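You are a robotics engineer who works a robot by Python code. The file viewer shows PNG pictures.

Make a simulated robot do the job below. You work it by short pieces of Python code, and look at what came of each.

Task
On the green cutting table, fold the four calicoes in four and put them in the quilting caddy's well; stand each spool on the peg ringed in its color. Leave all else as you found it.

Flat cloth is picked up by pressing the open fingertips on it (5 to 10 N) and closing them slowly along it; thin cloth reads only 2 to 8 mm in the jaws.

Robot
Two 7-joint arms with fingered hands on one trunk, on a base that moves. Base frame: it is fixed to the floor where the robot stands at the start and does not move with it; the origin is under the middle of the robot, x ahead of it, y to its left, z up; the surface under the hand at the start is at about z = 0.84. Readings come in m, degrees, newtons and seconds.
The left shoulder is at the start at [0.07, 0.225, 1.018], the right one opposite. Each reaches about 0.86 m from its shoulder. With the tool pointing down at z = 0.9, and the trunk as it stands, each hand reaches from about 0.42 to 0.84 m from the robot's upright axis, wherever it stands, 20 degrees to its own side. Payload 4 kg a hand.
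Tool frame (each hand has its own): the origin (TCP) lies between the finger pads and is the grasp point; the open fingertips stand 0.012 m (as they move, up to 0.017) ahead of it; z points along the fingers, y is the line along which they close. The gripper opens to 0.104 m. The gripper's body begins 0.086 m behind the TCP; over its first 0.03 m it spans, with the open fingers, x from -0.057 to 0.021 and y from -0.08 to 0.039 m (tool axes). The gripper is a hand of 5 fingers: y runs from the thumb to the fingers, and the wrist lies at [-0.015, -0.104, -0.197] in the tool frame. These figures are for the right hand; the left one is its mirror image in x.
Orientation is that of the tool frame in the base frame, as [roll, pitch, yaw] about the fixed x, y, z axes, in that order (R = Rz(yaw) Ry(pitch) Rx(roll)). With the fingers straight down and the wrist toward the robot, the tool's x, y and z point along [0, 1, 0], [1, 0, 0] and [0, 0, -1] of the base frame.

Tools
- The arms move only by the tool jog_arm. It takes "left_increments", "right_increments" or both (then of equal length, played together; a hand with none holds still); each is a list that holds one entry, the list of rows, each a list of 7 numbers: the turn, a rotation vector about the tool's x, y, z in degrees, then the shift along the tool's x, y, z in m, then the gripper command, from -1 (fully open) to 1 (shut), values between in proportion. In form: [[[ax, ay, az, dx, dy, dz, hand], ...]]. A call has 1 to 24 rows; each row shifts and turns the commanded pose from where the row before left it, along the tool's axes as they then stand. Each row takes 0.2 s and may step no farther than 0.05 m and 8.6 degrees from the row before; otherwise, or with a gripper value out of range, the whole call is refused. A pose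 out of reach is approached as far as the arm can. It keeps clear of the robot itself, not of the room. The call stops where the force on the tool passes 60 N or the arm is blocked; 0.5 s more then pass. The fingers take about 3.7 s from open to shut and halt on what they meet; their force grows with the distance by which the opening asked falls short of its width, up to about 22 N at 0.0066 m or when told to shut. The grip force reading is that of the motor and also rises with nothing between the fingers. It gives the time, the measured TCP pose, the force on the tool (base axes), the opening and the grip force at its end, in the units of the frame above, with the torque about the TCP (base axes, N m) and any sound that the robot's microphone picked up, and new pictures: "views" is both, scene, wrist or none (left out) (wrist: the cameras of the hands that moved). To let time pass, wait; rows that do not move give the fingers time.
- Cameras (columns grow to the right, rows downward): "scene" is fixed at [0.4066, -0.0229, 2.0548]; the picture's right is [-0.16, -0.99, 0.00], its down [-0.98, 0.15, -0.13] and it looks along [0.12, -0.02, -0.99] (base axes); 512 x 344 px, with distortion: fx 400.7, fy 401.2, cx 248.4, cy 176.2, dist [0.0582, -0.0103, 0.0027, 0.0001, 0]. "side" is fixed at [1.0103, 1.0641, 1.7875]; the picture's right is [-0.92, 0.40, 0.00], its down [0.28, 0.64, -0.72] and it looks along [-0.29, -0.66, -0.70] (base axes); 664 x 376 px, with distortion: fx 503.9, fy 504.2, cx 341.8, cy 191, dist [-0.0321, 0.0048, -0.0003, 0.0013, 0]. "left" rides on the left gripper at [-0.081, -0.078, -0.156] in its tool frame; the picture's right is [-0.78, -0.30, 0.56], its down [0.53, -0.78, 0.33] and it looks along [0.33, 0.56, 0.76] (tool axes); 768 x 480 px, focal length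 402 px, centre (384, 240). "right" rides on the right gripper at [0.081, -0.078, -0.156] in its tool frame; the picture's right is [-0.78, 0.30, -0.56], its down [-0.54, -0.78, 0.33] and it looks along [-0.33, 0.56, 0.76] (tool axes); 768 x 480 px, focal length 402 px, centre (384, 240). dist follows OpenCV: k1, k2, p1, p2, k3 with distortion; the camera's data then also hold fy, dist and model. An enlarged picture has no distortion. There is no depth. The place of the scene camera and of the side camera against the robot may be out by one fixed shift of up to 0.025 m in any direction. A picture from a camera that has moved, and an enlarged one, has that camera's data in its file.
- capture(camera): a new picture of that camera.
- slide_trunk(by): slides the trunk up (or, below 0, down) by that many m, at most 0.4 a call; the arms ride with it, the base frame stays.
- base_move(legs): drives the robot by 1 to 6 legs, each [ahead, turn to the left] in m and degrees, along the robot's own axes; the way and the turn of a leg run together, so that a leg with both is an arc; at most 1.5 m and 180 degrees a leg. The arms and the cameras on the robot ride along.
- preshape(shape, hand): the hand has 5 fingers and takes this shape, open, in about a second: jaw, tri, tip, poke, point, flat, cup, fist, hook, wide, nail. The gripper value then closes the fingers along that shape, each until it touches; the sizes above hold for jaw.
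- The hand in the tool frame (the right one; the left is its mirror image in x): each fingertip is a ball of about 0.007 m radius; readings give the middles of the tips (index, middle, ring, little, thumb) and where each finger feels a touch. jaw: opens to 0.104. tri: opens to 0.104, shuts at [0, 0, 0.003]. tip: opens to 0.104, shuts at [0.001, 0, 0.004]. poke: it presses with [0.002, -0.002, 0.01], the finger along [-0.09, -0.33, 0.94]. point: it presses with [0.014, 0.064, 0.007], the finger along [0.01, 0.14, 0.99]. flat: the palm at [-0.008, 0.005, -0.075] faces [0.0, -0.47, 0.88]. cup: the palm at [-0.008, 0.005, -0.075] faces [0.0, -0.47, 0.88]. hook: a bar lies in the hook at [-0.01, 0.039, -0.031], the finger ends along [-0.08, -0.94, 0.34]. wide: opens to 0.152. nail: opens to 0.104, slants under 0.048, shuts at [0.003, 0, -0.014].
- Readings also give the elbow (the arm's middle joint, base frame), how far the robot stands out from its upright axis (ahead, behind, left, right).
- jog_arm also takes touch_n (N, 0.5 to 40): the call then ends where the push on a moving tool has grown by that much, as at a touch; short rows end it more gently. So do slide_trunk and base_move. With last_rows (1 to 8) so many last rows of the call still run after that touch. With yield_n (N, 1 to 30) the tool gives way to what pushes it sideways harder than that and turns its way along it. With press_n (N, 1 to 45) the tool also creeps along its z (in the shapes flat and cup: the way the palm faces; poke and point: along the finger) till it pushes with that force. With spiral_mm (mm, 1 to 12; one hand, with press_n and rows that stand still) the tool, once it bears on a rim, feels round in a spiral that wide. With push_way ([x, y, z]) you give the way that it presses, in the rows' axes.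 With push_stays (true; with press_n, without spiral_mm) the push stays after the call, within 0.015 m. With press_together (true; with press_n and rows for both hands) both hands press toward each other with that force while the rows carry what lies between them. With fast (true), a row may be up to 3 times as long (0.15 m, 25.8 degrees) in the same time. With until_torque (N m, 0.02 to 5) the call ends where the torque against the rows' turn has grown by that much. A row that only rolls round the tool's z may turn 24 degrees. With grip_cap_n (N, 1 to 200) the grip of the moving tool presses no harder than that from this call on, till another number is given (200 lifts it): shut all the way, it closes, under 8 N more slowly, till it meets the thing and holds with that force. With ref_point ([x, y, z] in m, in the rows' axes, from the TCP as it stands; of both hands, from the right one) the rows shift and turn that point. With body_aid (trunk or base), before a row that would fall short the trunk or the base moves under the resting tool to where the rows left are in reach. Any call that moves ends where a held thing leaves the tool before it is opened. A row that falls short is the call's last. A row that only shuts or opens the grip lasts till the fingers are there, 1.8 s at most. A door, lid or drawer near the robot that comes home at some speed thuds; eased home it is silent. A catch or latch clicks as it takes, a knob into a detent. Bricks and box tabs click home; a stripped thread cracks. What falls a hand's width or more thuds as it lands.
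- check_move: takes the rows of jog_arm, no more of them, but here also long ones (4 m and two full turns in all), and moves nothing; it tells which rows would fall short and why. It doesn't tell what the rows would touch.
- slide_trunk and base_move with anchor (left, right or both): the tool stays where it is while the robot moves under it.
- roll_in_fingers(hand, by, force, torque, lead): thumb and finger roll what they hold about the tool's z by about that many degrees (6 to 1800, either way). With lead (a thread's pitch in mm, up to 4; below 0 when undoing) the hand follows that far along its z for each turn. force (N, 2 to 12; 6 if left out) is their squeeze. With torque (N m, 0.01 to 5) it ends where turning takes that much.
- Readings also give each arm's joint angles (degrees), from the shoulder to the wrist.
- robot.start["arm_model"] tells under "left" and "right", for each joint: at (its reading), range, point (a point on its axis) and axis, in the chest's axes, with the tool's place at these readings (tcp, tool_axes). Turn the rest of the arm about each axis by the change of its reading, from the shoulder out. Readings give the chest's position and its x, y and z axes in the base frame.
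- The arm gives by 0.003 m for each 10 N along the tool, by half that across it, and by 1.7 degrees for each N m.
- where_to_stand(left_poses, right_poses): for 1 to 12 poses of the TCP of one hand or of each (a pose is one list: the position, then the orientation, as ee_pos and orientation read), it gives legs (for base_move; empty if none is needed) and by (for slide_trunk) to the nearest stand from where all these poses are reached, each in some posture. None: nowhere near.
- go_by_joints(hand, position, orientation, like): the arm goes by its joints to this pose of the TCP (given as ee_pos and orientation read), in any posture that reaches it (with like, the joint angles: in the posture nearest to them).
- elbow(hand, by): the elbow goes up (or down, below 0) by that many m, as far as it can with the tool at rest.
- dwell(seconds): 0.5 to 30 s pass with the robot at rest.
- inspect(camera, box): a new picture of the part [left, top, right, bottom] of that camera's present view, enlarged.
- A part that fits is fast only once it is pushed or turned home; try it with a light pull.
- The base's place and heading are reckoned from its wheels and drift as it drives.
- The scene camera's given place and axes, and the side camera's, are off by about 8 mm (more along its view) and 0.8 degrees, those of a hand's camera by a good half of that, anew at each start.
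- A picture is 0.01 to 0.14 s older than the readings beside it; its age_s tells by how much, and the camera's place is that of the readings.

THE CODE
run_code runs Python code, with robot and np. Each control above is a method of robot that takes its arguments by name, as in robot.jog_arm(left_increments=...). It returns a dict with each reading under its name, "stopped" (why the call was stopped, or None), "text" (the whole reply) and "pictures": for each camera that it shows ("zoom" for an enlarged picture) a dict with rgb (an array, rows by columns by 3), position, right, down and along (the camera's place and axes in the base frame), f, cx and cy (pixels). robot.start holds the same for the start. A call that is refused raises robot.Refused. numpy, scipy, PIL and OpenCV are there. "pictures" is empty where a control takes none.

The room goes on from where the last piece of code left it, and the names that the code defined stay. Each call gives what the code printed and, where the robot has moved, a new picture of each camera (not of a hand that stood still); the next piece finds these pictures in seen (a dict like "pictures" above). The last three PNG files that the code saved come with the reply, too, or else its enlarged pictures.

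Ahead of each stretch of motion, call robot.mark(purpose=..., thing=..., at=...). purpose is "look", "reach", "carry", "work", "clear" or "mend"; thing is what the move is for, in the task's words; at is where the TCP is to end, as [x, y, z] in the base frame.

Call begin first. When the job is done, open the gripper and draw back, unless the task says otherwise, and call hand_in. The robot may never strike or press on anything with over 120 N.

Request:
begin()

```text
The code runs in /workdir/runs/start0.
clock: 0.0
left_ee_pos: [0.4505, 0.4106, 1.0875]
left_orientation: [-180.0, -0.1, 90.0]
left_contact_force: [0.0, 0.0, 0.0]
left_ft_torque: [0.0, 0.0, 0.0]
left_width: 0.1036
left_grip_force: 0.1
left_shape: jaw
left_fingertips: [[-0.0063, 0.0577, 0.0031], [0.0106, 0.0588, 0.0043], [0.0282, 0.0603, 0.0], [0.0428, 0.0568, -0.0194], [0.0001, -0.059, 0.0022]]
left_joint angles: [124.6, 75.4, -81.2, 100.9, 90.8, -97.1, 25.5]
left_elbow: [0.152, 0.539, 1.078]
right_ee_pos: [0.6092, -0.0125, 1.0318]
right_orientation: [179.9, 0.1, 89.8]
right_contact_force: [0.0, 0.0, 0.0]
right_ft_torque: [0.0, 0.0, 0.0]
right_width: 0.1036
right_grip_force: 0.1
right_shape: jaw
right_fingertips: [[0.0061, 0.0579, 0.0031], [-0.0112, 0.059, 0.0043], [-0.0281, 0.0592, 0.0], [-0.043, 0.0579, -0.0191], [-0.0003, -0.0589, 0.0026]]
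right_joint angles: [107.8, 14.0, -79.6, 75.6, -109.0, 91.0, -120.1]
right_elbow: [0.378, -0.286, 1.12]
trunk travel left (down, up): [-0.513, 0.427]
robot x, y, heading: [0.0032, 0.0009, -0.0]
stands out: [0.68, 0.27, 0.6, 0.36]
chest position: [-0.0113, 0.0003, 1.0198]
chest axes: [[0.9999, 0.0, 0.0111], [0.0, 1.0, -0.0002], [-0.0111, 0.0002, 0.9999]]
at 0 s; pictures: scene, right, left, side
```

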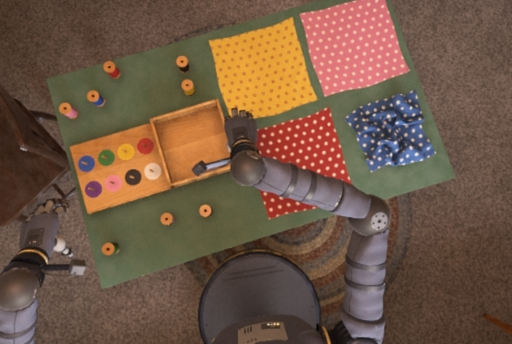

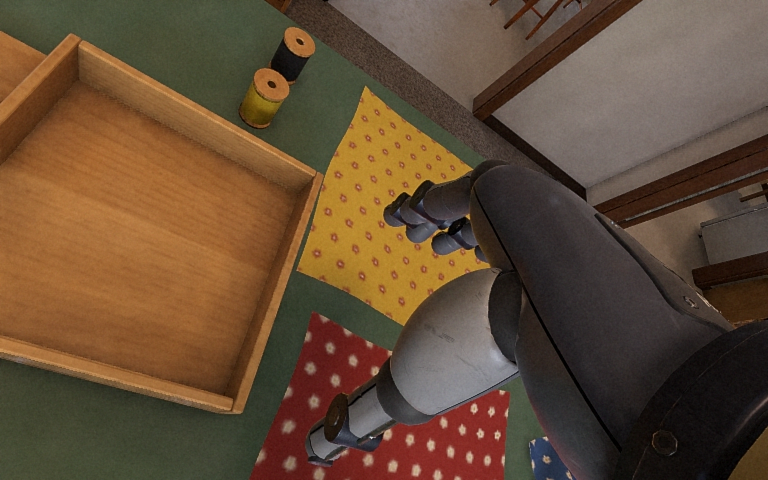

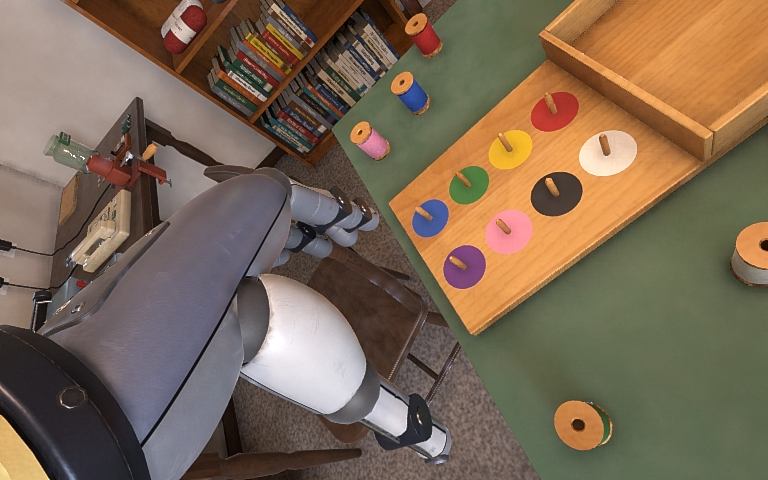

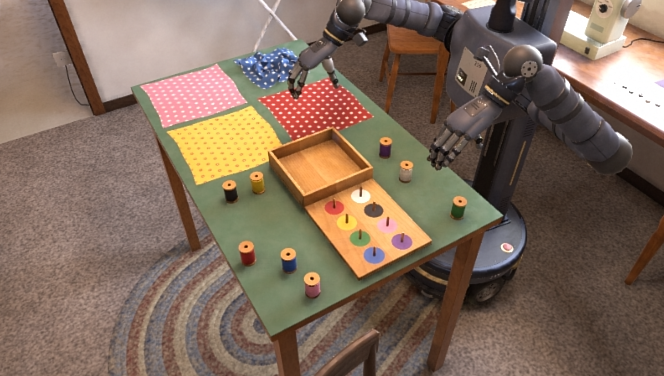

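```python
import numpy as np, cv2, json
from PIL import Image
s=robot.start
print(s.keys())
for k,v in s['pictures'].items():
    print(k,{a:(b if a!='rgb' else b.shape) for a,b in v.items()})
print(s['arm_model'])
print([m for m in dir(robot) if not m.startswith('_')])
r=robot.inspect(camera='scene',box=[190,0,470,230])
print(r['text'])
z=r['pictures']['zoom']; print({a:(b if a!='rgb' else b.shape) for a,b in z.items()})
Image.fromarray(z['rgb']).save('z1.png')
r=robot.inspect(camera='scene',box=[40,40,260,290])
z2=r['pictures']['zoom'];Image.fromarray(z2['rgb']).save('z2.png')
r=robot.inspect(camera='side',box=[120,30,400,200])
z3=r['pictures']['zoom'];Image.fromarray(z3['rgb']).save('z3.png')
```

```text
dict_keys(['stopped', 'text', 'clock', 'left_ee_pos', 'left_orientation', 'left_contact_force', 'left_ft_torque', 'left_width', 'left_grip_force', 'left_shape', 'left_fingertips', 'left_joint angles', 'left_elbow', 'right_ee_pos', 'right_orientation', 'right_contact_force', 'right_ft_torque', 'right_width', 'right_grip_force', 'right_shape', 'right_fingertips', 'right_joint angles', 'right_elbow', 'trunk travel left (down, up)', 'robot x, y, heading', 'stands out', 'chest position', 'chest axes', 'pictures', 'arm_model'])
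scene {'position': array([ 0.4066, -0.0229,  2.0548]), 'right': array([-0.1551, -0.9879,  0.    ]), 'down': array([-0.98  ,  0.1538, -0.1261]), 'along': array([ 0.1245, -0.0196, -0.992 ]), 'f': 400.7, 'cx': 248.4, 'cy': 176.2, 'fy': 401.2, 'dist': array([ 0.0582, -0.0103,  0.0027,  0.0001,  0.    ]), 'model': 'radial', 'age_s': 0.069, 'rgb': (344, 512, 3)}
right {'position': array([0.5312, 0.0688, 1.1876]), 'right': array([ 0.2921, -0.7766,  0.5581]), 'down': array([-0.7776, -0.5326, -0.3343]), 'along': array([ 0.5569, -0.3362, -0.7595]), 'f': 401.5, 'cx': 384.0, 'cy': 240.0, 'age_s': 0.065, 'rgb': (480, 768, 3)}
left {'position': array([0.3729, 0.3298, 1.2424]), 'right': array([-0.2946, -0.7749, -0.5592]), 'down': array([-0.7764,  0.5353, -0.3327]), 'along': array([ 0.5571,  0.3363, -0.7593]), 'f': 401.5, 'cx': 384.0, 'cy': 240.0, 'age_s': 0.084, 'rgb': (480, 768, 3)}
side {'position': array([1.0103, 1.0641, 1.7875]), 'right': array([-0.9175,  0.3977,  0.    ]), 'down': array([ 0.2769,  0.6389, -0.7177]), 'along': array([-0.2854, -0.6585, -0.6964]), 'f': 503.9, 'cx': 341.8, 'cy': 191.0, 'fy': 504.2, 'dist': array([-0.0321,  0.0048, -0.0003,  0.0013,  0.    ]), 'model': 'radial', 'age_s': 0.088, 'rgb': (376, 664, 3)}
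{'left': {'at': [124.59, 75.43, -81.19, 100.95, 90.8, -97.06, 25.48], 'range': [[-66.0, 170.0], [-23.0, 147.0], [-147.0, 147.0], [2.0, 144.0], [-164.0, 164.0], [-115.0, 115.0], [-172.0, 172.0]], 'point': [[0.0812, 0.1548, -0.0027], [0.0812, 0.2248, -0.0027], [0.1019, 0.3206, 0.0112], [0.1642, 0.5392, 0.0569], [0.236, 0.5148, 0.124], [0.3742, 0.4246, 0.2552], [0.4063, 0.4247, 0.2106]], 'axis': [[0.0, -1.0, -0.0002], [-0.5586, -0.0002, 0.8295], [-0.2086, -0.9678, -0.1407], [0.6749, -0.0383, -0.7369], [-0.6553, 0.428, -0.6224], [-0.3486, -0.9024, -0.2535], [-0.5845, -0.0021, 0.8114]], 'slides': [False, False, False, False, False, False, False], 'tcp': [0.4743, 0.4101, 0.0557], 'tool_axes': [[-0.0005, 1.0, 0.0023], [0.9998, 0.0005, -0.0215], [-0.0215, 0.0023, -0.9998]]}, 'right': {'at': [107.76, 14.02, -79.57, 75.65, -109.02, 90.99, -120.07], 'range': [[-66.0, 170.0], [-23.0, 147.0], [-147.0, 147.0], [2.0, 144.0], [-164.0, 164.0], [-115.0, 115.0], [-172.0, 172.0]], 'point': [[0.0812, -0.1552, -0.0028], [0.0812, -0.2252, -0.0028], [0.173, -0.2492, 0.0254], [0.3907, -0.2861, 0.0963], [0.4474, -0.2098, 0.131], [0.5314, -0.0276, 0.1956], [0.5636, -0.0277, 0.151]], 'axis': [[0.0, -1.0, -0.0002], [0.2944, 0.0002, -0.9557], [0.9272, -0.2423, 0.2856], [-0.3315, -0.1758, 0.927], [0.3988, 0.8643, 0.3065], [-0.7003, 0.5028, -0.5067], [0.5851, -0.0023, -0.811]], 'slides': [False, False, False, False, False, False, False], 'tcp': [0.6318, -0.0131, -0.0038], 'tool_axes': [[0.003, 1.0, -0.0007], [0.9998, -0.003, -0.0208], [-0.0208, -0.0007, -0.9998]]}}
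['Refused', 'start']
1.51 times; it has an f, cx and cy of its own
{'position': array([ 0.4066, -0.0229,  2.0548]), 'right': array([-0.1551, -0.9879,  0.    ]), 'down': array([-0.98  ,  0.1538, -0.1261]), 'along': array([ 0.1245, -0.0196, -0.992 ]), 'f': 607.0, 'cx': 135.0, 'cy': 264.4, 'age_s': 0.069, 'rgb': (346, 512, 3)}
at 0 s; pictures: z1.png, z2.png, z3.png
```

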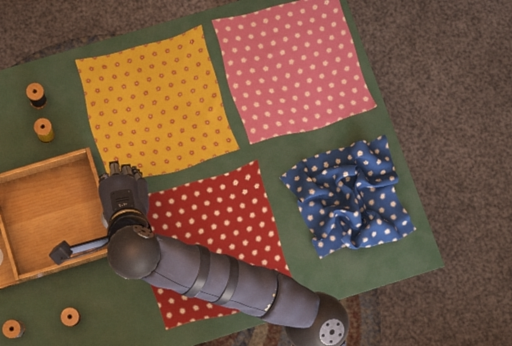

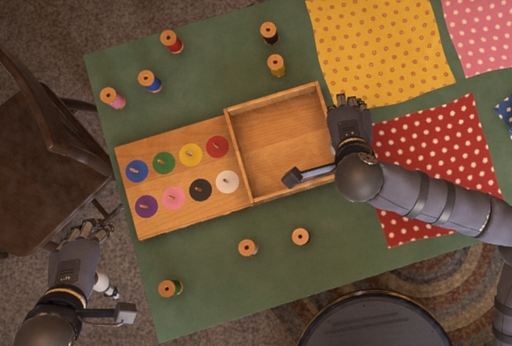

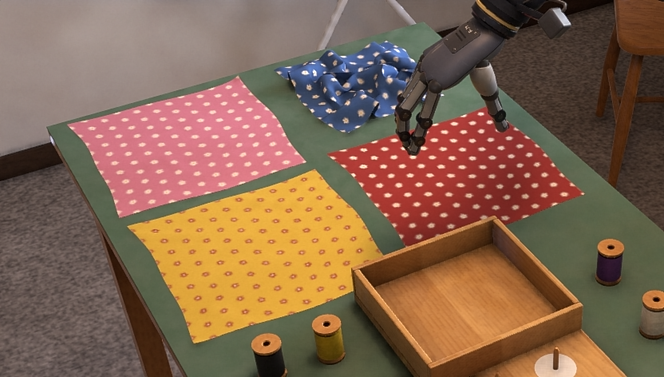

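```python
from scipy.spatial.transform import Rotation as Rot
np.set_printoptions(precision=4,suppress=True,linewidth=150)
def camR(c): return np.array([c['right'],c['down'],c['along']])
def camK(c): return np.array([[c['f'],0,c['cx']],[0,c.get('fy',c['f']),c['cy']],[0,0,1.]])
def proj(c,P):
    P=np.atleast_2d(np.array(P,float)); q=(P-c['position'])@camR(c).T
    x=q[:,0]/q[:,2]; y=q[:,1]/q[:,2]
    if 'dist' in c:
        k1,k2,p1,p2,k3=c['dist']; r2=x*x+y*y; a=1+k1*r2+k2*r2**2+k3*r2**3
        x,y=x*a+2*p1*x*y+p2*(r2+2*x*x), y*a+p1*(r2+2*y*y)+2*p2*x*y
    return np.stack([c['f']*x+c['cx'],c.get('fy',c['f'])*y+c['cy']],1)
def ray(c,uv):
    uv=np.atleast_2d(np.array(uv,float))
    if 'dist' in c:
        n=cv2.undistortPoints(uv.reshape(-1,1,2),camK(c),np.array(c['dist'])).reshape(-1,2)
    else:
        n=np.stack([(uv[:,0]-c['cx'])/c['f'],(uv[:,1]-c['cy'])/c.get('fy',c['f'])],1)
    d=np.c_[n,np.ones(len(n))]@camR(c)
    return d/np.linalg.norm(d,axis=1)[:,None]
def onz(c,uv,z):
    d=ray(c,uv); t=(z-c['position'][2])/d[:,2]
    return c['position']+d*t[:,None]
def tri(obs):
    A=np.zeros((3,3));b=np.zeros(3)
    for c,uv in obs:
        d=ray(c,uv)[0]; M=np.eye(3)-np.outer(d,d); A+=M; b+=M@c['position']
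    P=np.linalg.solve(A,b)
    return P,[np.round(proj(c,P)[0]-np.array(uv),1) for c,uv in obs]
def ortho(c,xr,yr,z,res=0.001,grid=0.05):
    # picture: up = +x, left = +y
    xs=np.arange(xr[1],xr[0],-res); ys=np.arange(yr[1],yr[0],-res)
    X,Y=np.meshgrid(xs,ys,indexing='ij')
    P=np.stack([X.ravel(),Y.ravel(),np.full(X.size,z)],1)
    uv=proj(c,P); dep=(P-c['position'])@np.array(c['along']); uv[dep<0.01]=-100
    im=cv2.remap(c['rgb'],uv[:,0].reshape(X.shape).astype(np.float32),uv[:,1].reshape(X.shape).astype(np.float32),cv2.INTER_CUBIC)
    im=np.ascontiguousarray(im)
    if grid:
        ov=im.copy()
        for x in np.arange(np.ceil(xr[0]/grid)*grid,xr[1],grid):
            r=int(round((xr[1]-x)/res)); cv2.line(ov,(0,r),(im.shape[1],r),(255,255,255),1)
        for y in np.arange(np.ceil(yr[0]/grid)*grid,yr[1],grid):
            cc=int(round((yr[1]-y)/res)); cv2.line(ov,(cc,0),(cc,im.shape[0]),(255,255,255),1)
        im=cv2.addWeighted(im,0.75,ov,0.25,0)
        for x in np.arange(np.ceil(xr[0]/grid)*grid,xr[1],grid):
            r=int(round((xr[1]-x)/res)); cv2.putText(im,'%.2f'%x,(2,r-2),0,0.38,(255,255,255),1)
        for y in np.arange(np.ceil(yr[0]/grid)*grid,yr[1],grid):
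            cc=int(round((yr[1]-y)/res)); cv2.putText(im,'%.2f'%y,(cc+2,12),0,0.38,(255,255,255),1)
    return im
def save(n,im): Image.fromarray(im).save(n)
def zoom(cam,box,name=None):
    z=robot.inspect(camera=cam,box=[int(round(b)) for b in box])['pictures']['zoom']
    if name: save(name,z['rgb'])
    return z
P0=s['pictures']
save('o1.png',ortho(P0['scene'],(0.2,1.1),(-0.72,0.55),0.84,res=0.001))
save('o2.png',ortho(P0['side'],(0.2,1.1),(-0.72,0.55),0.84,res=0.001))
zl=zoom('left',[340,0,768,340],'z1.png')
```

```text
at 0 s; pictures: o1.png, o2.png, z1.png
```

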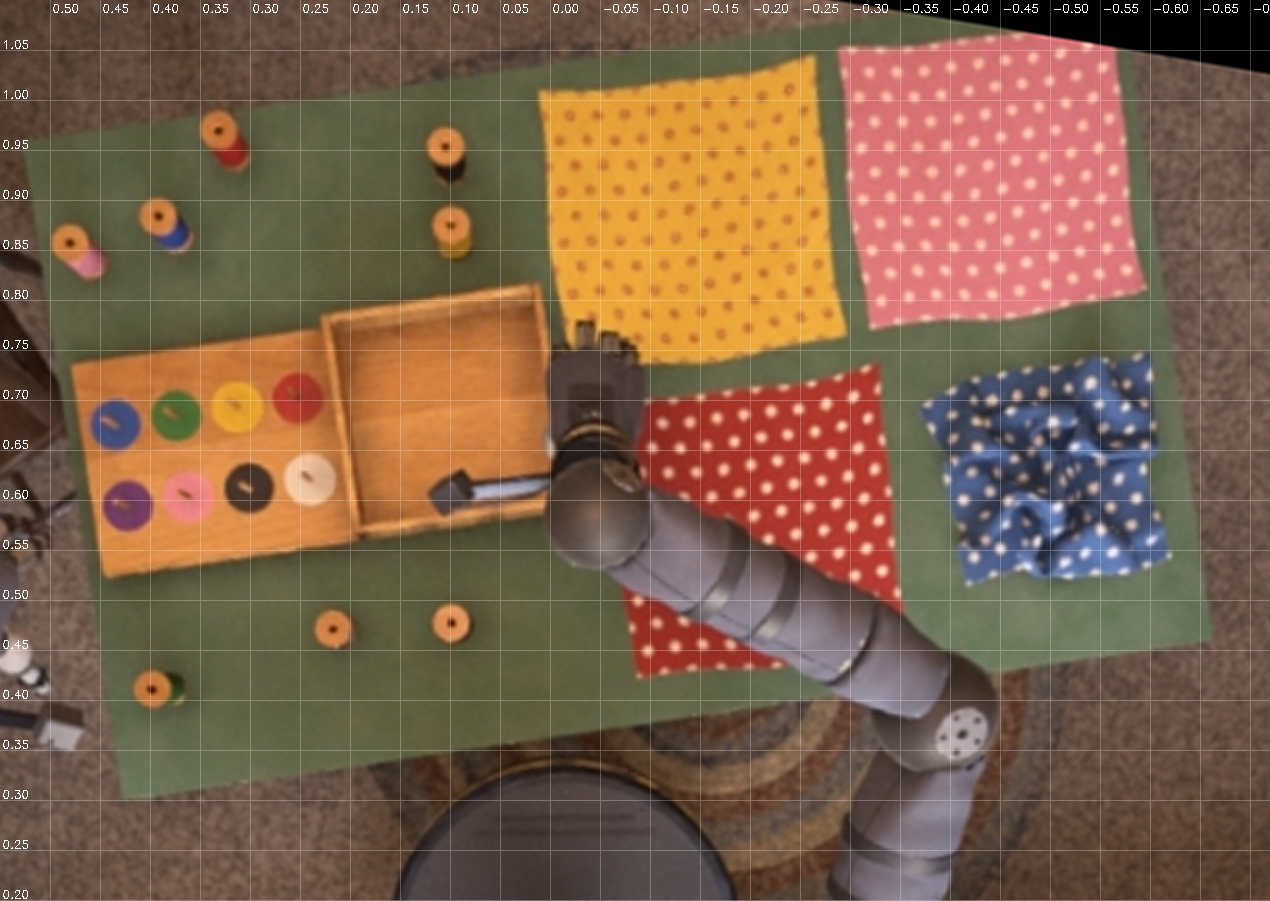

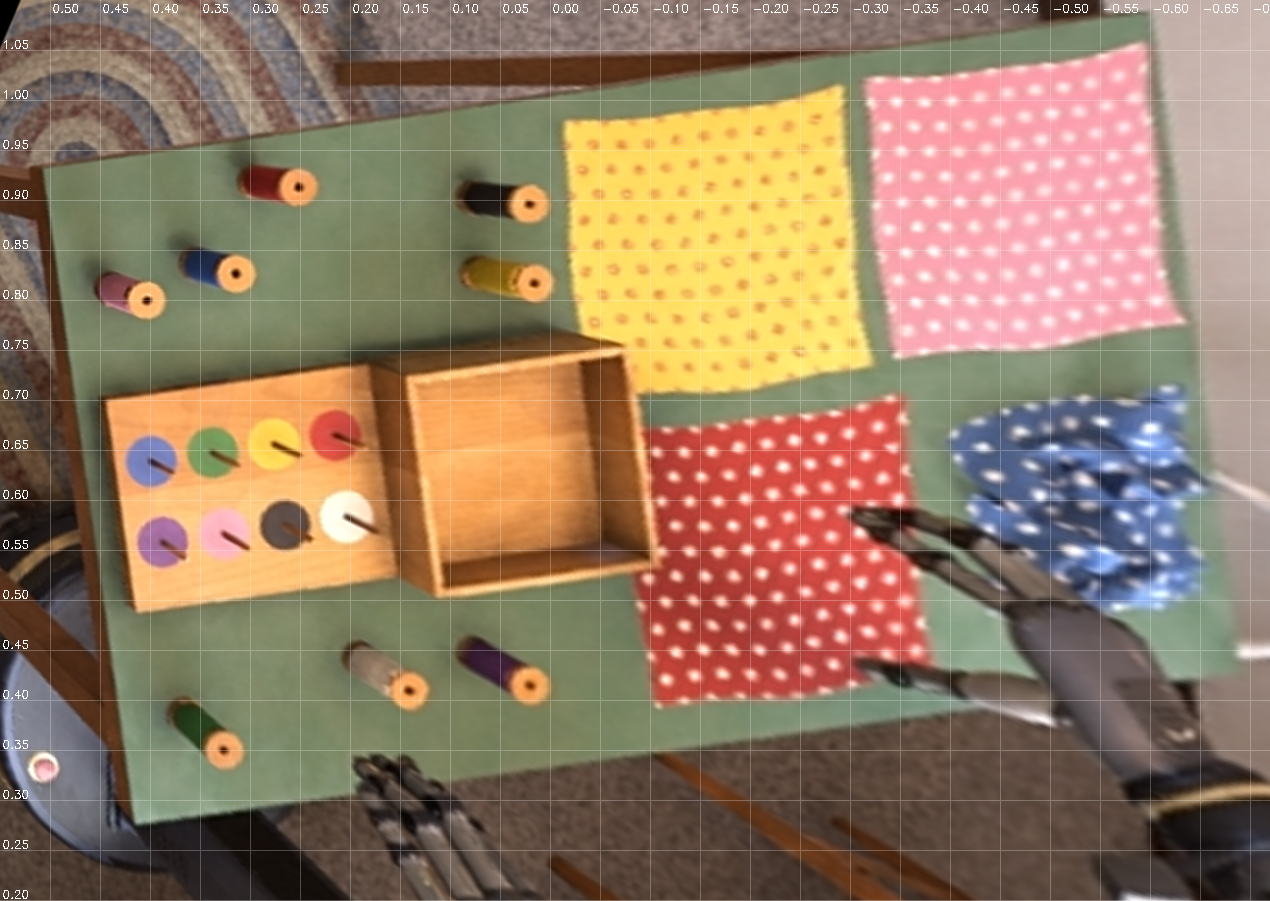

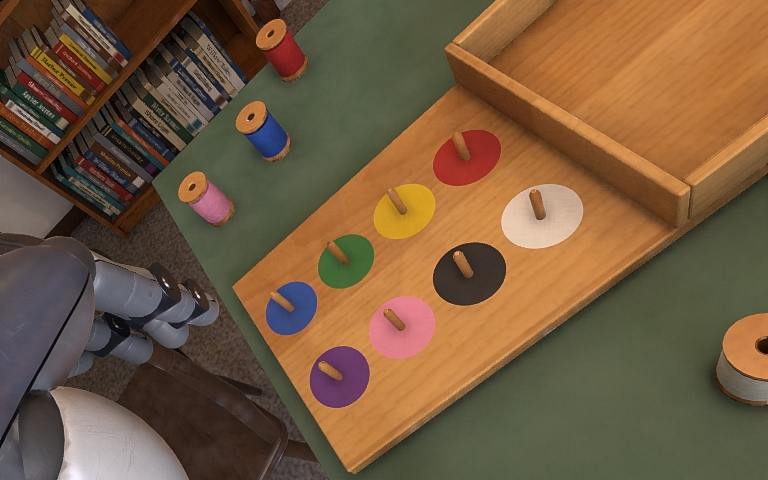

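```python
Z={}
Z['sc_a']=zoom('scene',[50,50,210,157],'a.png')
Z['sc_b']=zoom('scene',[60,120,220,260],'b.png')
Z['sd_a']=zoom('side',[210,160,480,312],'c.png')
for k,z in Z.items(): print(k,z['rgb'].shape,z['f'],z['cx'],z['cy'],z['along'])
```

```text
sc_a (346, 512, 3) 1301.4 636.1 407.8 [ 0.1245 -0.0196 -0.992 ]
sc_b (346, 512, 3) 992.6 521.5 139.0 [ 0.1245 -0.0196 -0.992 ]
sd_a (377, 664, 3) 1234.1 324.4 77.5 [-0.2854 -0.6585 -0.6964]
at 0 s; pictures: a.png, b.png, c.png
```

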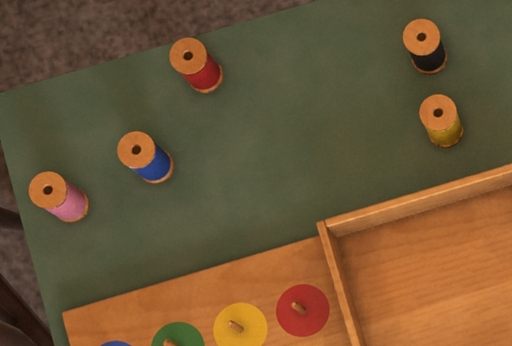

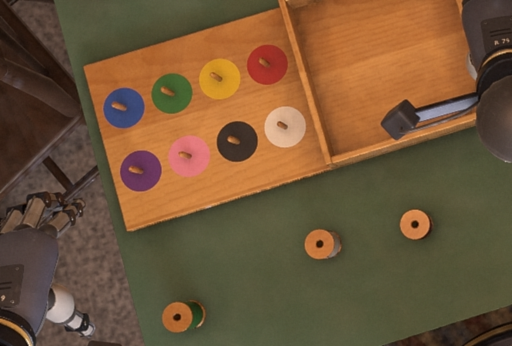

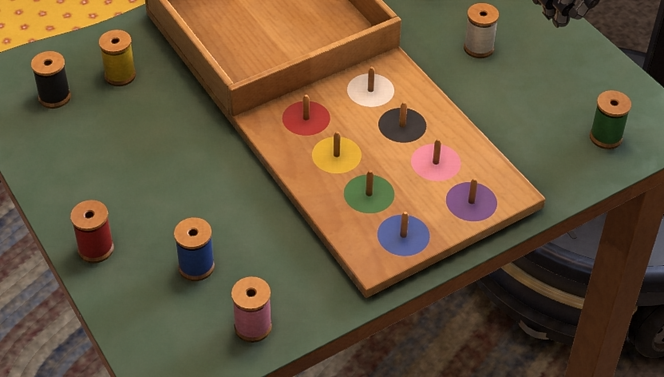

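```python
SZ={'scene':(512,344),'side':(664,376),'left':(768,480),'right':(768,480)}
def zoom_at(cam,uv,k=5.0):
    W,H=SZ[cam]; w=W/k; h=H/k
    l=min(max(uv[0]-w/2,0),W-w); t=min(max(uv[1]-h/2,0),H-h)
    return zoom(cam,[l,t,l+w,t+h])
def remap_px(c0,c1,uv):
    return proj(c1,c0['position']+ray(c0,uv)[0])[0]
def hole(z,uv,rad):
    g=z['rgb'][...,0].astype(float); g=cv2.GaussianBlur(g,(0,0),1.0)
    uv=np.array(uv,float)
    yy,xx=np.mgrid[:g.shape[0],:g.shape[1]]
    m=(xx-uv[0])**2+(yy-uv[1])**2<rad**2
    lo=np.percentile(g[m],3); hi=np.percentile(g[m],80)
    b=(g<(lo*0.4+hi*0.6)).astype(np.uint8)
    n,lab,st,ce=cv2.connectedComponentsWithStats(b)
    ids=[i for i in range(1,n) if 8<st[i,4]<rad*rad*3.2]
    i=min(ids,key=lambda i:np.linalg.norm(ce[i]-uv))
    return ce[i]
holes_px={
'scene':dict(red=(108,67),blue=(91,96),pink=(65,108),black=(181,62),yellow=(187,86),purple=(205,211),white=(166,219),green=(108,249)),
'side':dict(red=(246,246),blue=(289,254),pink=(312,278),black=(229,184),yellow=(256,176),purple=(385,141),white=(406,164),green=(459,200)),
'left':dict(red=(417,22),blue=(403,81),pink=(361,131),white=(764,244),green=(578,424)),
'right':dict(black=(299,42),yellow=(271,84))}
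OBS=[]  # (name,camera,zoomdict,uv)
tiles=[]
def tile(z,uv,txt,half=60):
    im=cv2.copyMakeBorder(z['rgb'],half,half,half,half,cv2.BORDER_CONSTANT)
    u,v=int(round(uv[0])),int(round(uv[1])); t=im[v:v+2*half,u:u+2*half].copy()
    cv2.drawMarker(t,(half,half),(0,255,255),cv2.MARKER_CROSS,10,1); cv2.putText(t,txt,(2,10),0,0.35,(255,255,255),1)
    return t
def mosaic(tiles,n=8):
    tiles=list(tiles)
    while len(tiles)%n: tiles.append(np.zeros_like(tiles[0]))
    return np.vstack([np.hstack(tiles[i:i+n]) for i in range(0,len(tiles),n)])
for cam,d in holes_px.items():
    for nm,uv in d.items():
        k=5 if cam in('scene','side') else 3
        z=zoom_at(cam,uv,k); u=remap_px(P0[cam],z,uv)
        try:
            h=hole(z,u,22 if cam!='left' or nm not in('white','green') else 40)
        except Exception as e:
            print(cam,nm,e); continue
        OBS.append(('h_'+nm,cam,z,h)); tiles.append(tile(z,h,cam+nm))
save('m.png',mosaic(tiles))
```

```text
at 0 s; pictures: m.png
```

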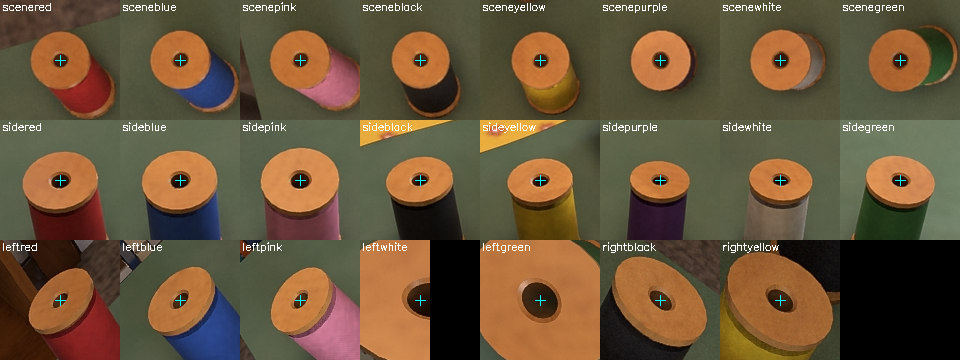

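```python
OBS=[o for o in OBS if not(o[0]=='h_white' and o[1]=='left')]
disc_px={'scene':dict(blue=(86,163),green=(106,157),yellow=(125,151),red=(145,146),purple=(93,189),pink=(113,183),black=(133,177),white=(152,171)),
'side':dict(red=(334,208),yellow=(347,222),green=(360,238),blue=(374,255),white=(361,196),black=(374,210),pink=(387,226),purple=(401,241)),
'left':dict(red=(554,111),yellow=(509,149),green=(468,184),blue=(430,217),white=(607,153),black=(556,194),pink=(508,231),purple=(464,266))}
def disc(z,uv,rad):
    im=cv2.GaussianBlur(z['rgb'],(0,0),1.0); lab=cv2.cvtColor(im,cv2.COLOR_RGB2LAB).astype(float); lab[...,0]*=0.6
    yy,xx=np.mgrid[:im.shape[0],:im.shape[1]]; r=np.hypot(xx-uv[0],yy-uv[1])
    cin=np.median(lab[r<rad*0.6],0); cout=np.median(lab[(r>rad*1.15)&(r<rad*1.4)],0)
    b=(np.linalg.norm(lab-cin,axis=2)<0.5*np.linalg.norm(cin-cout)).astype(np.uint8)
    n,l,st,ce=cv2.connectedComponentsWithStats(b)
    i=np.bincount(l[(r<rad*0.7)&(l>0)]).argmax()
    cs,_=cv2.findContours((l==i).astype(np.uint8),cv2.RETR_EXTERNAL,cv2.CHAIN_APPROX_NONE)
    c=max(cs,key=len); h=cv2.convexHull(c).astype(np.float32)
    pts=np.array([p for p in c[:,0] if abs(cv2.pointPolygonTest(h,(float(p[0]),float(p[1])),True))<1.2],np.float32)
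    e=cv2.fitEllipse(pts)
    return np.array(e[0]),e
tiles=[]
for cam,d in disc_px.items():
    for nm,uv in d.items():
        k=5 if cam!='left' else 2
        z=zoom_at(cam,uv,k); u=remap_px(P0[cam],z,uv)
        rad={'scene':40,'side':48,'left':50}[cam]
        h,e=disc(z,u,rad)
        zz=dict(z); zz['rgb']=z['rgb'].copy(); cv2.ellipse(zz['rgb'],e,(0,255,0),1)
        OBS.append(('d_'+nm,cam,z,h)); tiles.append(tile(zz,h,cam+nm,70))
save('m.png',mosaic(tiles))
```

```text
at 0 s; pictures: m.png
```

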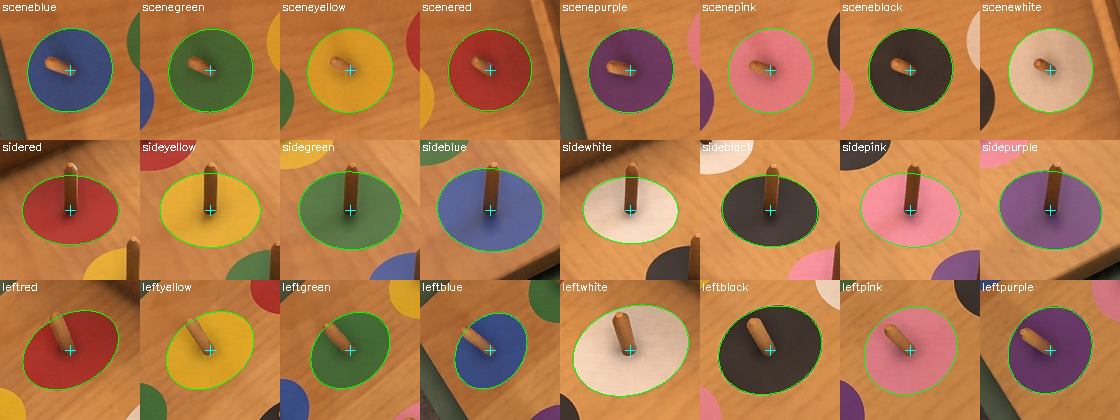

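```python
cor_px={'scene':dict(yFL=(208,41),yFR=(293,17),yNR=(317,100),pFL=(299,13),pNL=(324,96),pNR=(409,71),rFR=(330,107),rNL=(268,218),wFL=(151,119),wFR=(217,100),wNL=(170,187),bFL=(70,146),bNL=(88,213),tNL=(103,288),tNR=(455,177),tFL=(47,81)),
'side':dict(yFL=(196,184),yFR=(167,132),yNR=(252,106),pFL=(162,127),pNL=(247,103),pNR=(217,64),pFR=(140,85),rFR=(258,99),rNL=(373,117),wFL=(303,197),wFR=(268,151),wNL=(372,167),wNR=(333,127),bFL=(359,277),bNL=(431,240),tNL=(502,215)),
'left':dict(wFL=(540,34),wNL=(713,132),bFL=(389,204),bNL=(473,334),tFL=(334,125)),
'right':dict(wFL=(71,33),wFR=(324,175),wNR=(241,414),yFL=(366,86),yNL=(297,270),rFL=(312,312))}
CT=[];tiles=[]
for cam,d in cor_px.items():
    for nm,uv in d.items():
        k=5 if cam in('scene','side') else 3
        z=zoom_at(cam,uv,k); u=np.round(remap_px(P0[cam],z,uv))
        CT.append((nm,cam,z,u))
        t=tile(z,u,'',40); t=cv2.resize(t,None,fx=2,fy=2,interpolation=cv2.INTER_CUBIC); cv2.putText(t,'%d %s %s'%(len(CT)-1,cam,nm),(2,12),0,0.45,(255,255,255),1)
        tiles.append(t)
save('m.png',mosaic(tiles[:24],6)); save('m2.png',mosaic(tiles[24:],6))
```

```text
at 0 s; pictures: m.png, m2.png
```

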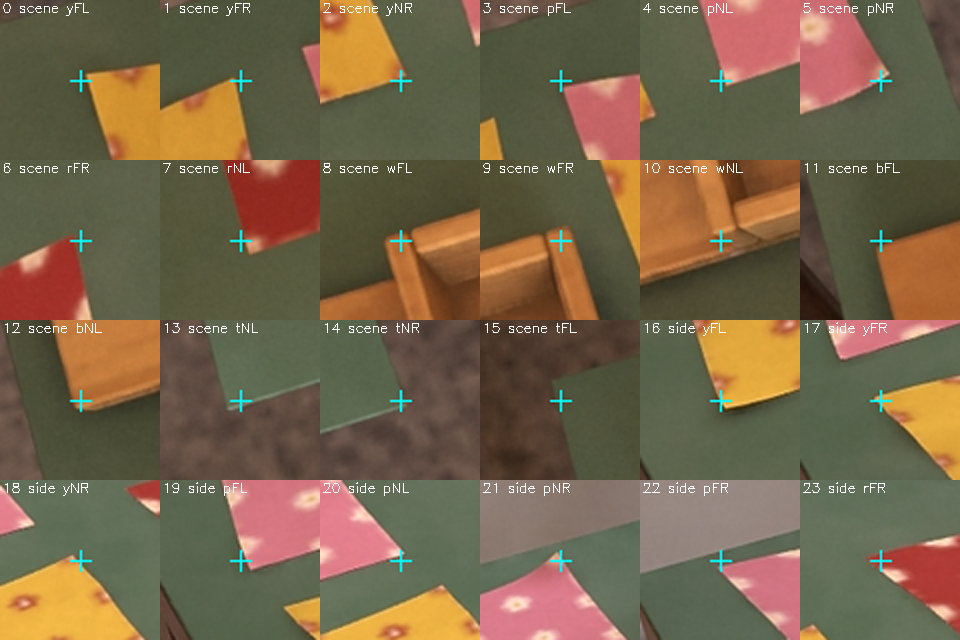

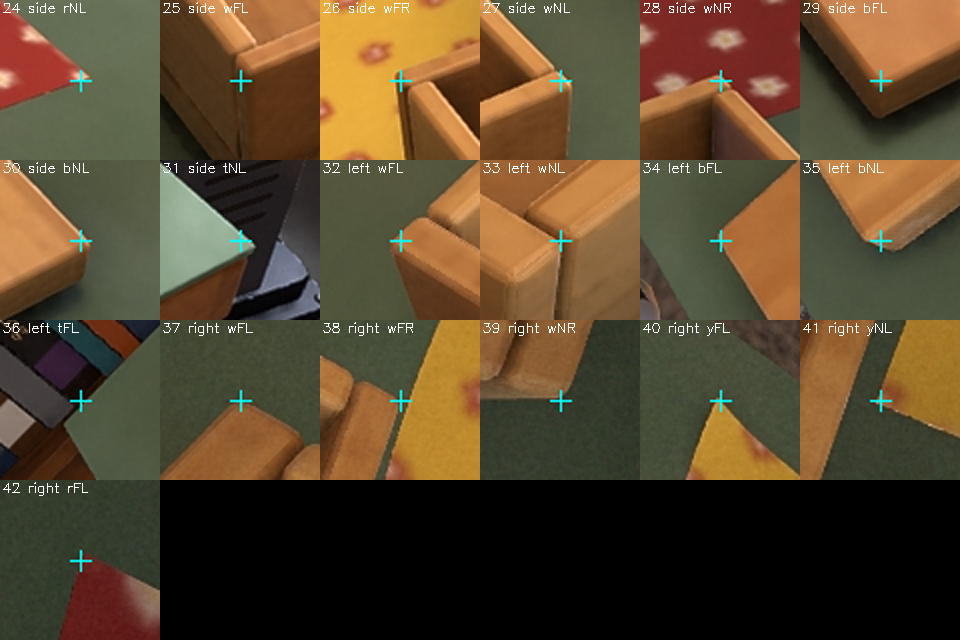

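```python
offs=[(6,-6),(-5,-2),(5,-2),(3,7),(5,4),(8,-7),(-3,-7),(8,13),(-15,-1),(8,-14),(-5,-2),(-4,8),(-8,4),(-13,9),(4,5),(-9,-21),(4,8),(-7,-3),(-8,-5),(8,9),(3,-6),(-3,-9),(-1,8),(-11,-4),(9,-5),(2,-13),(-6,-9),(10,3),(1,-8),(-2,7),(10,4),(14,4),(-9,2),(-46,41),(-1,-1),(-15,-3),(-17,24),(-3,-1),(-6,-5),(6,-9),(-2,-4),(-3,4),(4,-7)]
for (nm,cam,z,u),o in zip(CT,offs): OBS.append((nm,cam,z,u+np.array(o)/2))
from scipy.optimize import least_squares
CAL={c:np.zeros(6) for c in SZ}   # correction in camera axes: rotvec(3), shift(3)
def fix(cam,c,cal=None):
    p=CAL[cam] if cal is None else cal
    R=camR(c); d=dict(c)
    Rn=Rot.from_rotvec(p[:3]).as_matrix()@R
    d['right'],d['down'],d['along']=Rn; d['position']=np.array(c['position'])+R.T@p[3:]
    return d
def zgroup(n):
    if n.startswith('h_'): return 'h'
    if n.startswith('d_'): return 'd'
    if n[0] in 'ypr' and len(n)==3: return 'c'
    if n[0]=='w' and len(n)==3: return 'w'
    if n[0]=='b' and len(n)==3: return 'd'
    if n[0]=='t' and len(n)==3: return 't'
    return n
zinit=dict(h=0.895,d=0.852,c=0.842,w=0.9,t=0.84)
EXTRA=[]
def bundle(OBS,verbose=True,ztab=None):
    names=sorted(set(o[0] for o in OBS)); groups=sorted(set(zgroup(n) for n in names)); cams=list(SZ)
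    x0=[np.zeros(24)]
    x0.append([zinit.get(g,0.85) for g in groups])
    for n in names:
        o=[o for o in OBS if o[0]==n][-1]; x0.append(onz(o[2],o[3],zinit.get(zgroup(n),0.85))[0,:2])
    x0=np.concatenate(x0)
    def unpack(x):
        cal={c:x[6*i:6*i+6] for i,c in enumerate(cams)}; zs=dict(zip(groups,x[24:24+len(groups)]))
        xy=x[24+len(groups):].reshape(-1,2); return cal,zs,{n:np.r_[xy[i],zs[zgroup(n)]] for i,n in enumerate(names)}
    def res(x,raw=False):
        cal,zs,pt=unpack(x); r=[]
        for n,cam,z,uv in OBS:
            c=fix(cam,z,cal[cam]); e=(proj(c,pt[n])[0]-uv)/c['f']*((pt[n]-c['position'])@c['along'])
            r.append(e if raw else e/(0.0004 if n[1]=='_' else 0.001))
        if raw: return r
        for c in cams:
            sg=(np.radians(0.6),0.015) if c in('scene','side') else (np.radians(0.35),0.003)
            r.append(cal[c][:3]/sg[0]); r.append(cal[c][3:]/sg[1])
        if 'c' in zs and 't' in zs: r.append([(zs['c']-zs['t']-0.0015)/0.001])
        r.append([(zs['t']-0.84)/0.005] if ztab is None else [(zs['t']-ztab)/0.0007])
        for f in EXTRA: r.append(f(cal,zs,pt))
        return np.concatenate(r)
    sol=least_squares(res,x0,loss='soft_l1',x_scale=0.01)
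    cal,zs,pt=unpack(sol.x)
    if verbose:
        for c in cams: print(c,np.degrees(cal[c][:3]),cal[c][3:])
        print(zs)
        rr=res(sol.x,True); print('rms mm',1000*np.sqrt(np.mean(np.square(rr))))
        for o,e in zip(OBS,rr):
            if np.linalg.norm(e)>0.0015: print(o[0],o[1],e*1000)
    return cal,zs,pt
cal,zs,PT=bundle(OBS); CAL.update(cal)
for n in PT: print(n,PT[n])
```

```text
scene [ 0.6125 -0.4133 -0.4349] [-0.0192  0.0153  0.0122]
side [ 0.1072 -0.4029  0.1001] [0.0008 0.0163 0.0032]
left [0.0662 0.0817 0.0074] [-0.0001 -0.0012 -0.0021]
right [0.0671 0.2708 0.0754] [-0.0002 -0.0004  0.    ]
{'c': np.float64(0.8388140187281611), 'd': np.float64(0.8541769052946712), 'h': np.float64(0.8885074807129529), 't': np.float64(0.8371530267389482), 'w': np.float64(0.8937858785940916)}
rms mm 0.49578855253000087
pNR side [-0.5918  4.9147]
wFL side [1.4274 0.7523]
bFL [0.7045 0.4775 0.8542]
bNL [0.5002 0.4494 0.8542]
d_black [0.5839 0.3058 0.8542]
d_blue [0.6464 0.4351 0.8542]
d_green [0.6546 0.3759 0.8542]
d_pink [0.5758 0.365  0.8542]
d_purple [0.5676 0.4242 0.8542]
d_red [0.671  0.2574 0.8542]
d_white [0.592  0.247  0.8542]
d_yellow [0.6626 0.3168 0.8542]
h_black [0.8985 0.1083 0.8885]
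h_blue [0.8345 0.3797 0.8885]
h_green [0.3897 0.3911 0.8885]
h_pink [0.8101 0.4629 0.8885]
h_purple [0.4497 0.1073 0.8885]
h_red [0.9151 0.3222 0.8885]
h_white [0.4451 0.2192 0.8885]
h_yellow [0.8248 0.1037 0.8885]
pFL [ 1.0147 -0.2743  0.8388]
pFR [ 1.0486 -0.5444  0.8388]
pNL [ 0.7391 -0.304   0.8388]
pNR [ 0.7758 -0.578   0.8388]
rFL [ 0.6699 -0.0405  0.8388]
rFR [ 0.7048 -0.3137  0.8388]
rNL [ 0.3958 -0.0708  0.8388]
tFL [0.9292 0.5288 0.8372]
tNL [0.2798 0.4388 0.8372]
tNR [ 0.4292 -0.6425  0.8372]
wFL [0.7396 0.2263 0.8938]
wFR [0.7681 0.021  0.8938]
wNL [0.5339 0.198  0.8938]
wNR [ 0.5622 -0.0075  0.8938]
yFL [0.9742 0.0204 0.8388]
yFR [ 1.008  -0.2513  0.8388]
yNL [ 0.6968 -0.0094  0.8388]
yNR [ 0.7323 -0.2812  0.8388]
at 0 s; pictures: none, as the robot has not moved
```

```python
a=zoom('scene',[335,85,455,180]); b=zoom('side',[222,35,322,95]); c=zoom('side',[380,0,664,320])
save('a.png',cv2.resize(a['rgb'],None,fx=2,fy=2,interpolation=cv2.INTER_CUBIC)); save('b.png',cv2.resize(b['rgb'],None,fx=1.6,fy=1.6,interpolation=cv2.INTER_CUBIC)); save('c.png',cv2.resize(c['rgb'],None,fx=2,fy=2,interpolation=cv2.INTER_CUBIC))
blueA,blueB,bodyC=a,b,c
import inspect as ins
for f in ['jog_arm','check_move','where_to_stand','go_by_joints','base_move','mark','preshape']:
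    try: print(f,ins.signature(getattr(robot,f)))
    except Exception as e: print(f,e)
```

```text
jog_arm (**given)
check_move (**given)
where_to_stand (**given)
go_by_joints (**given)
base_move (**given)
mark (**given)
preshape (**given)
at 0 s; pictures: a.png, b.png, c.png
```

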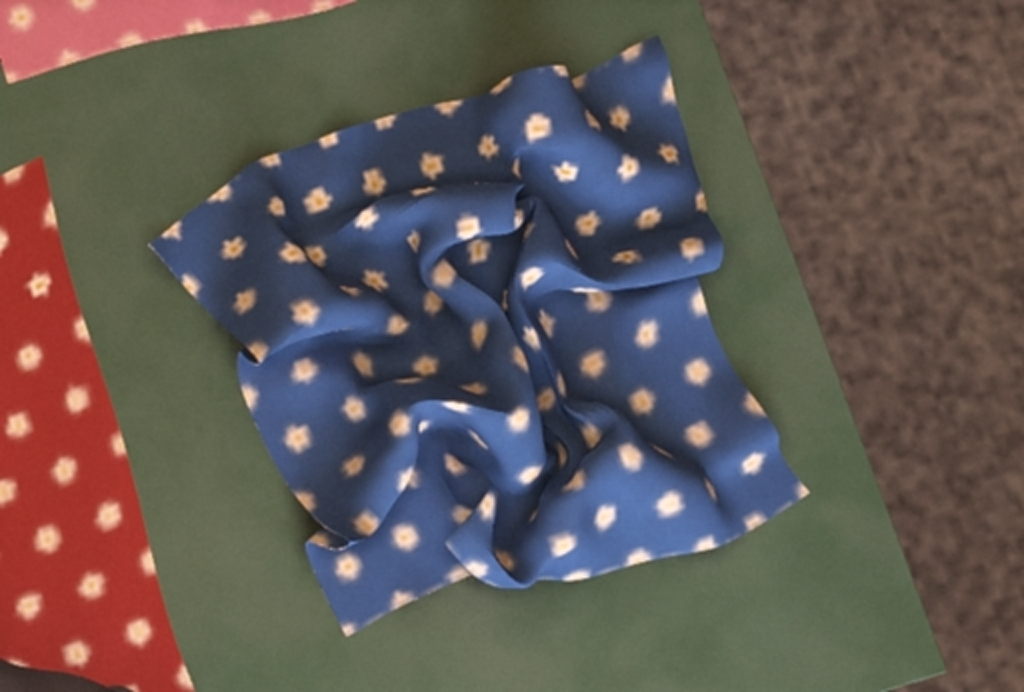

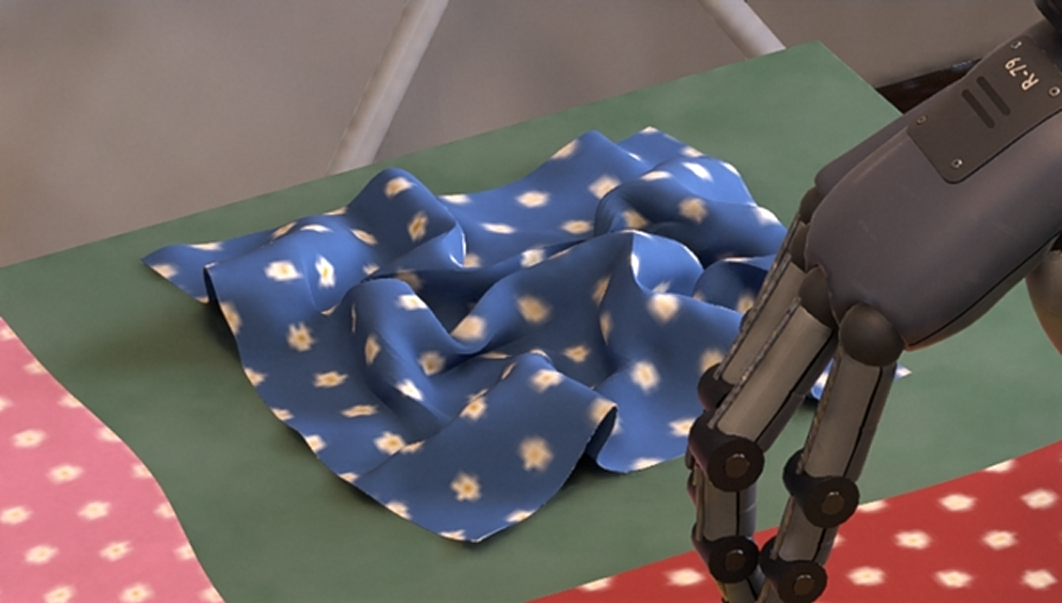

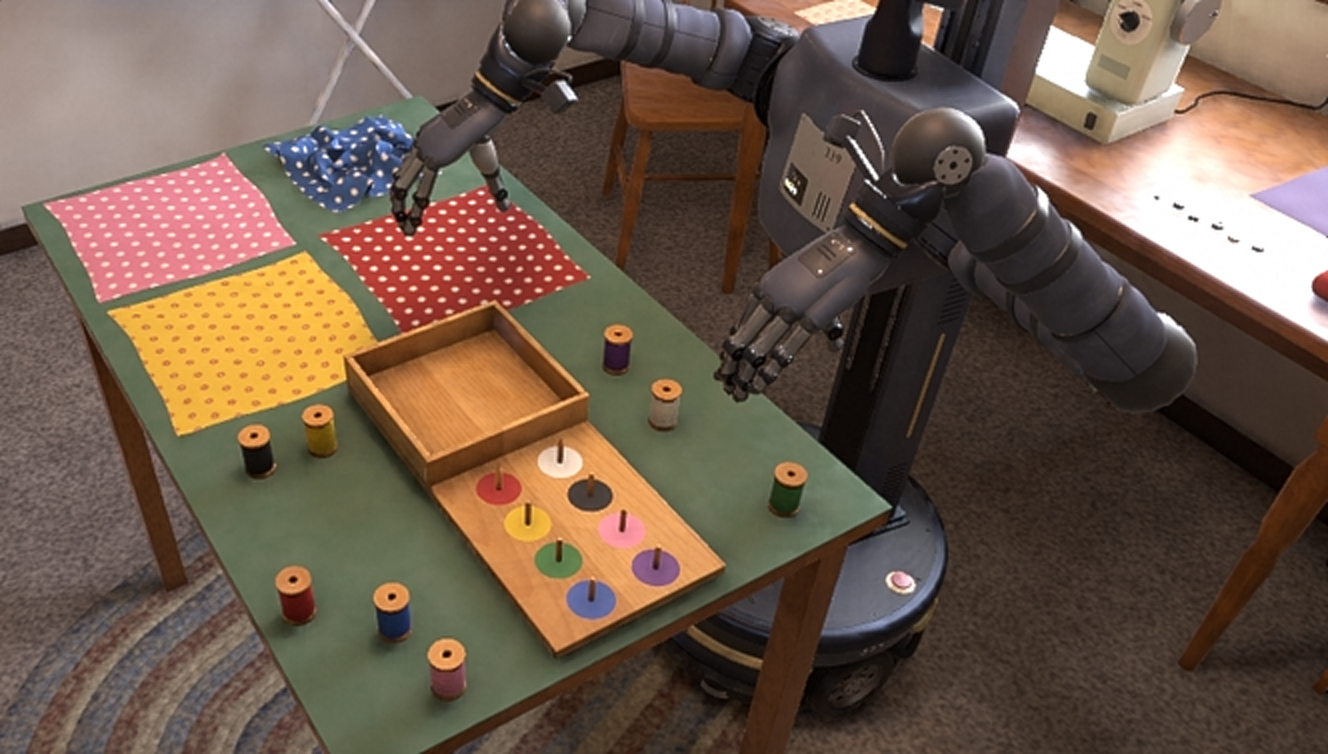

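```python
AM=s['arm_model']
TH=np.arctan2(PT['tNL'][0]-PT['tNR'][0],PT['tNL'][1]-PT['tNR'][1])*-1
U=np.array([np.cos(TH),np.sin(TH),0]); V=np.array([-np.sin(TH),np.cos(TH),0]); EZ=np.array([0,0,1.])
print('table angle',np.degrees(TH))
def uv_(P): P=np.array(P); return np.stack([P@U,P@V],-1)
def W(u,v,z): return U*u+V*v+EZ*z
for n in PT: print(n,uv_(PT[n]),end='; ')
def rodr(a,t):
    K=np.array([[0,-a[2],a[1]],[a[2],0,-a[0]],[-a[1],a[0],0]]); return np.eye(3)+np.sin(t)*K+(1-np.cos(t))*K@K
_A={h:dict(at=np.array(AM[h]['at']),pt=np.array(AM[h]['point']),ax=np.array([np.array(a)/np.linalg.norm(a) for a in AM[h]['axis']]),tcp=np.array(AM[h]['tcp']),R=np.array(AM[h]['tool_axes']).T,rng=np.array(AM[h]['range'])) for h in('left','right')}
def fk(h,q):
    m=_A[h]; R=np.eye(3); t=np.zeros(3); pts=[];axs=[]
    for i in range(7):
        p=R@m['pt'][i]+t; a=R@m['ax'][i]; pts.append(p); axs.append(a)
        Ri=rodr(a,np.radians(q[i]-m['at'][i])); R=Ri@R; t=Ri@(t-p)+p
    return R@m['tcp']+t,R@m['R'],np.array(pts),np.array(axs)
def ik(h,p,R,q0,it=60):
    q=np.array(q0,float); rng=_A[h]['rng']
    for k in range(it):
        pp,RR,pts,axs=fk(h,q); e=np.r_[p-pp,0.25*Rot.from_matrix(R@RR.T).as_rotvec()]
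        if np.linalg.norm(e)<2e-4: break
        J=np.vstack([np.cross(axs,pp-pts).T,0.25*axs.T])
        for _ in range(3):
            dq=J.T@np.linalg.solve(J@J.T+1e-4*np.eye(6),e)
            bad=((q<=rng[:,0]+2.01)&(dq<0))|((q>=rng[:,1]-2.01)&(dq>0))
            if not bad.any(): break
            J[:,bad]=0
        dq=np.degrees(dq); dq*=min(1,10/max(np.abs(dq).max(),1e-9)); q=np.clip(q+dq,rng[:,0]+2,rng[:,1]-2)
    return q,np.linalg.norm(e),pts
def Rz(d): return Rot.from_euler('z',d,degrees=True).as_matrix()
R0=np.array([[0,1,0],[1,0,0],[0,0,-1.]]).T
def ori(yaw,tilt=0,roll=0):
    # yaw: heading of tool y in base (deg); tilt>0: fingers point forward (along heading); roll: about tool y
    return Rz(yaw)@Rot.from_euler('y',-tilt,degrees=True).as_matrix()@R0@Rot.from_euler('y',roll,degrees=True).as_matrix()
print(); print(ori(0,30)[:,2])
Rc=np.array(s['chest axes']).T
for h in('left','right'):
    p,R,pts,_=fk(h,s[h+'_joint angles']); print(h,Rc@p+s['chest position'],s[h+'_ee_pos'],Rc@pts[3]+s['chest position'],s[h+'_elbow'])
    print(R.T@(pts[5]-p),R.T@(pts[6]-p),np.linalg.norm(pts[3]-pts[1]),np.linalg.norm(pts[5]-pts[3]))
cs=fix('scene',P0['scene']); cd=fix('side',P0['side'])
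ba=fix('scene',blueA)
bc=onz(ba,np.array([[149,243],[659,36],[809,492],[347,636]])/2,0.839); print(bc,uv_(bc))
```

```text
table angle 7.869383083939362
bFL [0.7632 0.3765]; bNL [0.557  0.3767]; d_black [0.6202 0.223 ]; d_blue [0.6999 0.3425]; d_green [0.6999 0.2827]; d_pink [0.6203 0.2828]; d_purple [0.6204 0.3425]; d_red [0.6999 0.1631]; d_white [0.6203 0.1636]; d_yellow [0.6998 0.2231]; h_black [ 0.9049 -0.0158]; h_blue [0.8786 0.2619]; h_green [0.4396 0.3341]; h_pink [0.8658 0.3477]; h_purple [0.4601 0.0448]; h_red [0.9506 0.1939]; h_white [0.4709 0.1562]; h_yellow [ 0.8312 -0.0102]; pFL [ 0.9676 -0.4107]; pFR [ 0.9642 -0.6828]; pNL [ 0.6905 -0.4023]; pNR [ 0.6893 -0.6788]; rFL [ 0.658  -0.1319]; rFR [ 0.6552 -0.4072]; rNL [ 0.3823 -0.1244]; tFL [0.9928 0.3966]; tNL [0.3372 0.3964]; tNR [ 0.3372 -0.6952]; wFL [0.7637 0.1229]; wFR [ 0.7637 -0.0843]; wNL [0.556 0.123]; wNR [ 0.5559 -0.0844]; yFL [ 0.9678 -0.1132]; yFR [ 0.9641 -0.3869]; yNL [ 0.689  -0.1047]; yNR [ 0.6869 -0.3788]; 
[ 0.5    0.    -0.866]
left [0.4624 0.4105 1.0807] [0.4505, 0.4106, 1.0875] [0.1524 0.5395 1.0785] [0.152, 0.539, 1.078]
[ 0.015  -0.1044 -0.1973] [ 0.015  -0.0713 -0.1534] 0.33058814313597124 0.3107346939110598
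right [ 0.6206 -0.0129  1.0232] [0.6092, -0.0125, 1.0318] [ 0.3782 -0.2857  1.1207] [0.378, -0.286, 1.12]
[-0.0149 -0.1045 -0.1973] [-0.0149 -0.0714 -0.1533] 0.3306355568423279 0.31061105930611377
[[ 0.6608 -0.3504  0.839 ]
 [ 0.714  -0.5816  0.839 ]
 [ 0.5118 -0.6022  0.839 ]
 [ 0.4838 -0.3997  0.839 ]] [[ 0.6066 -0.4376]
 [ 0.6277 -0.6739]
 [ 0.4245 -0.6666]
 [ 0.4245 -0.4622]]
at 0 s; pictures: none, as the robot has not moved
```

```python
save('o1.png',ortho(cd,(-1.0,1.2),(-1.6,0.8),0.0,res=0.0025,grid=0.2))
save('o2.png',ortho(cs,(-0.4,1.2),(-1.5,1.3),0.0,res=0.0025,grid=0.2))
c=zoom('side',[330,0,664,190]); save('c.png',cv2.resize(c['rgb'],None,fx=1.8,fy=1.8,interpolation=cv2.INTER_CUBIC))
```

```text
at 0 s; pictures: o1.png, o2.png, c.png
```

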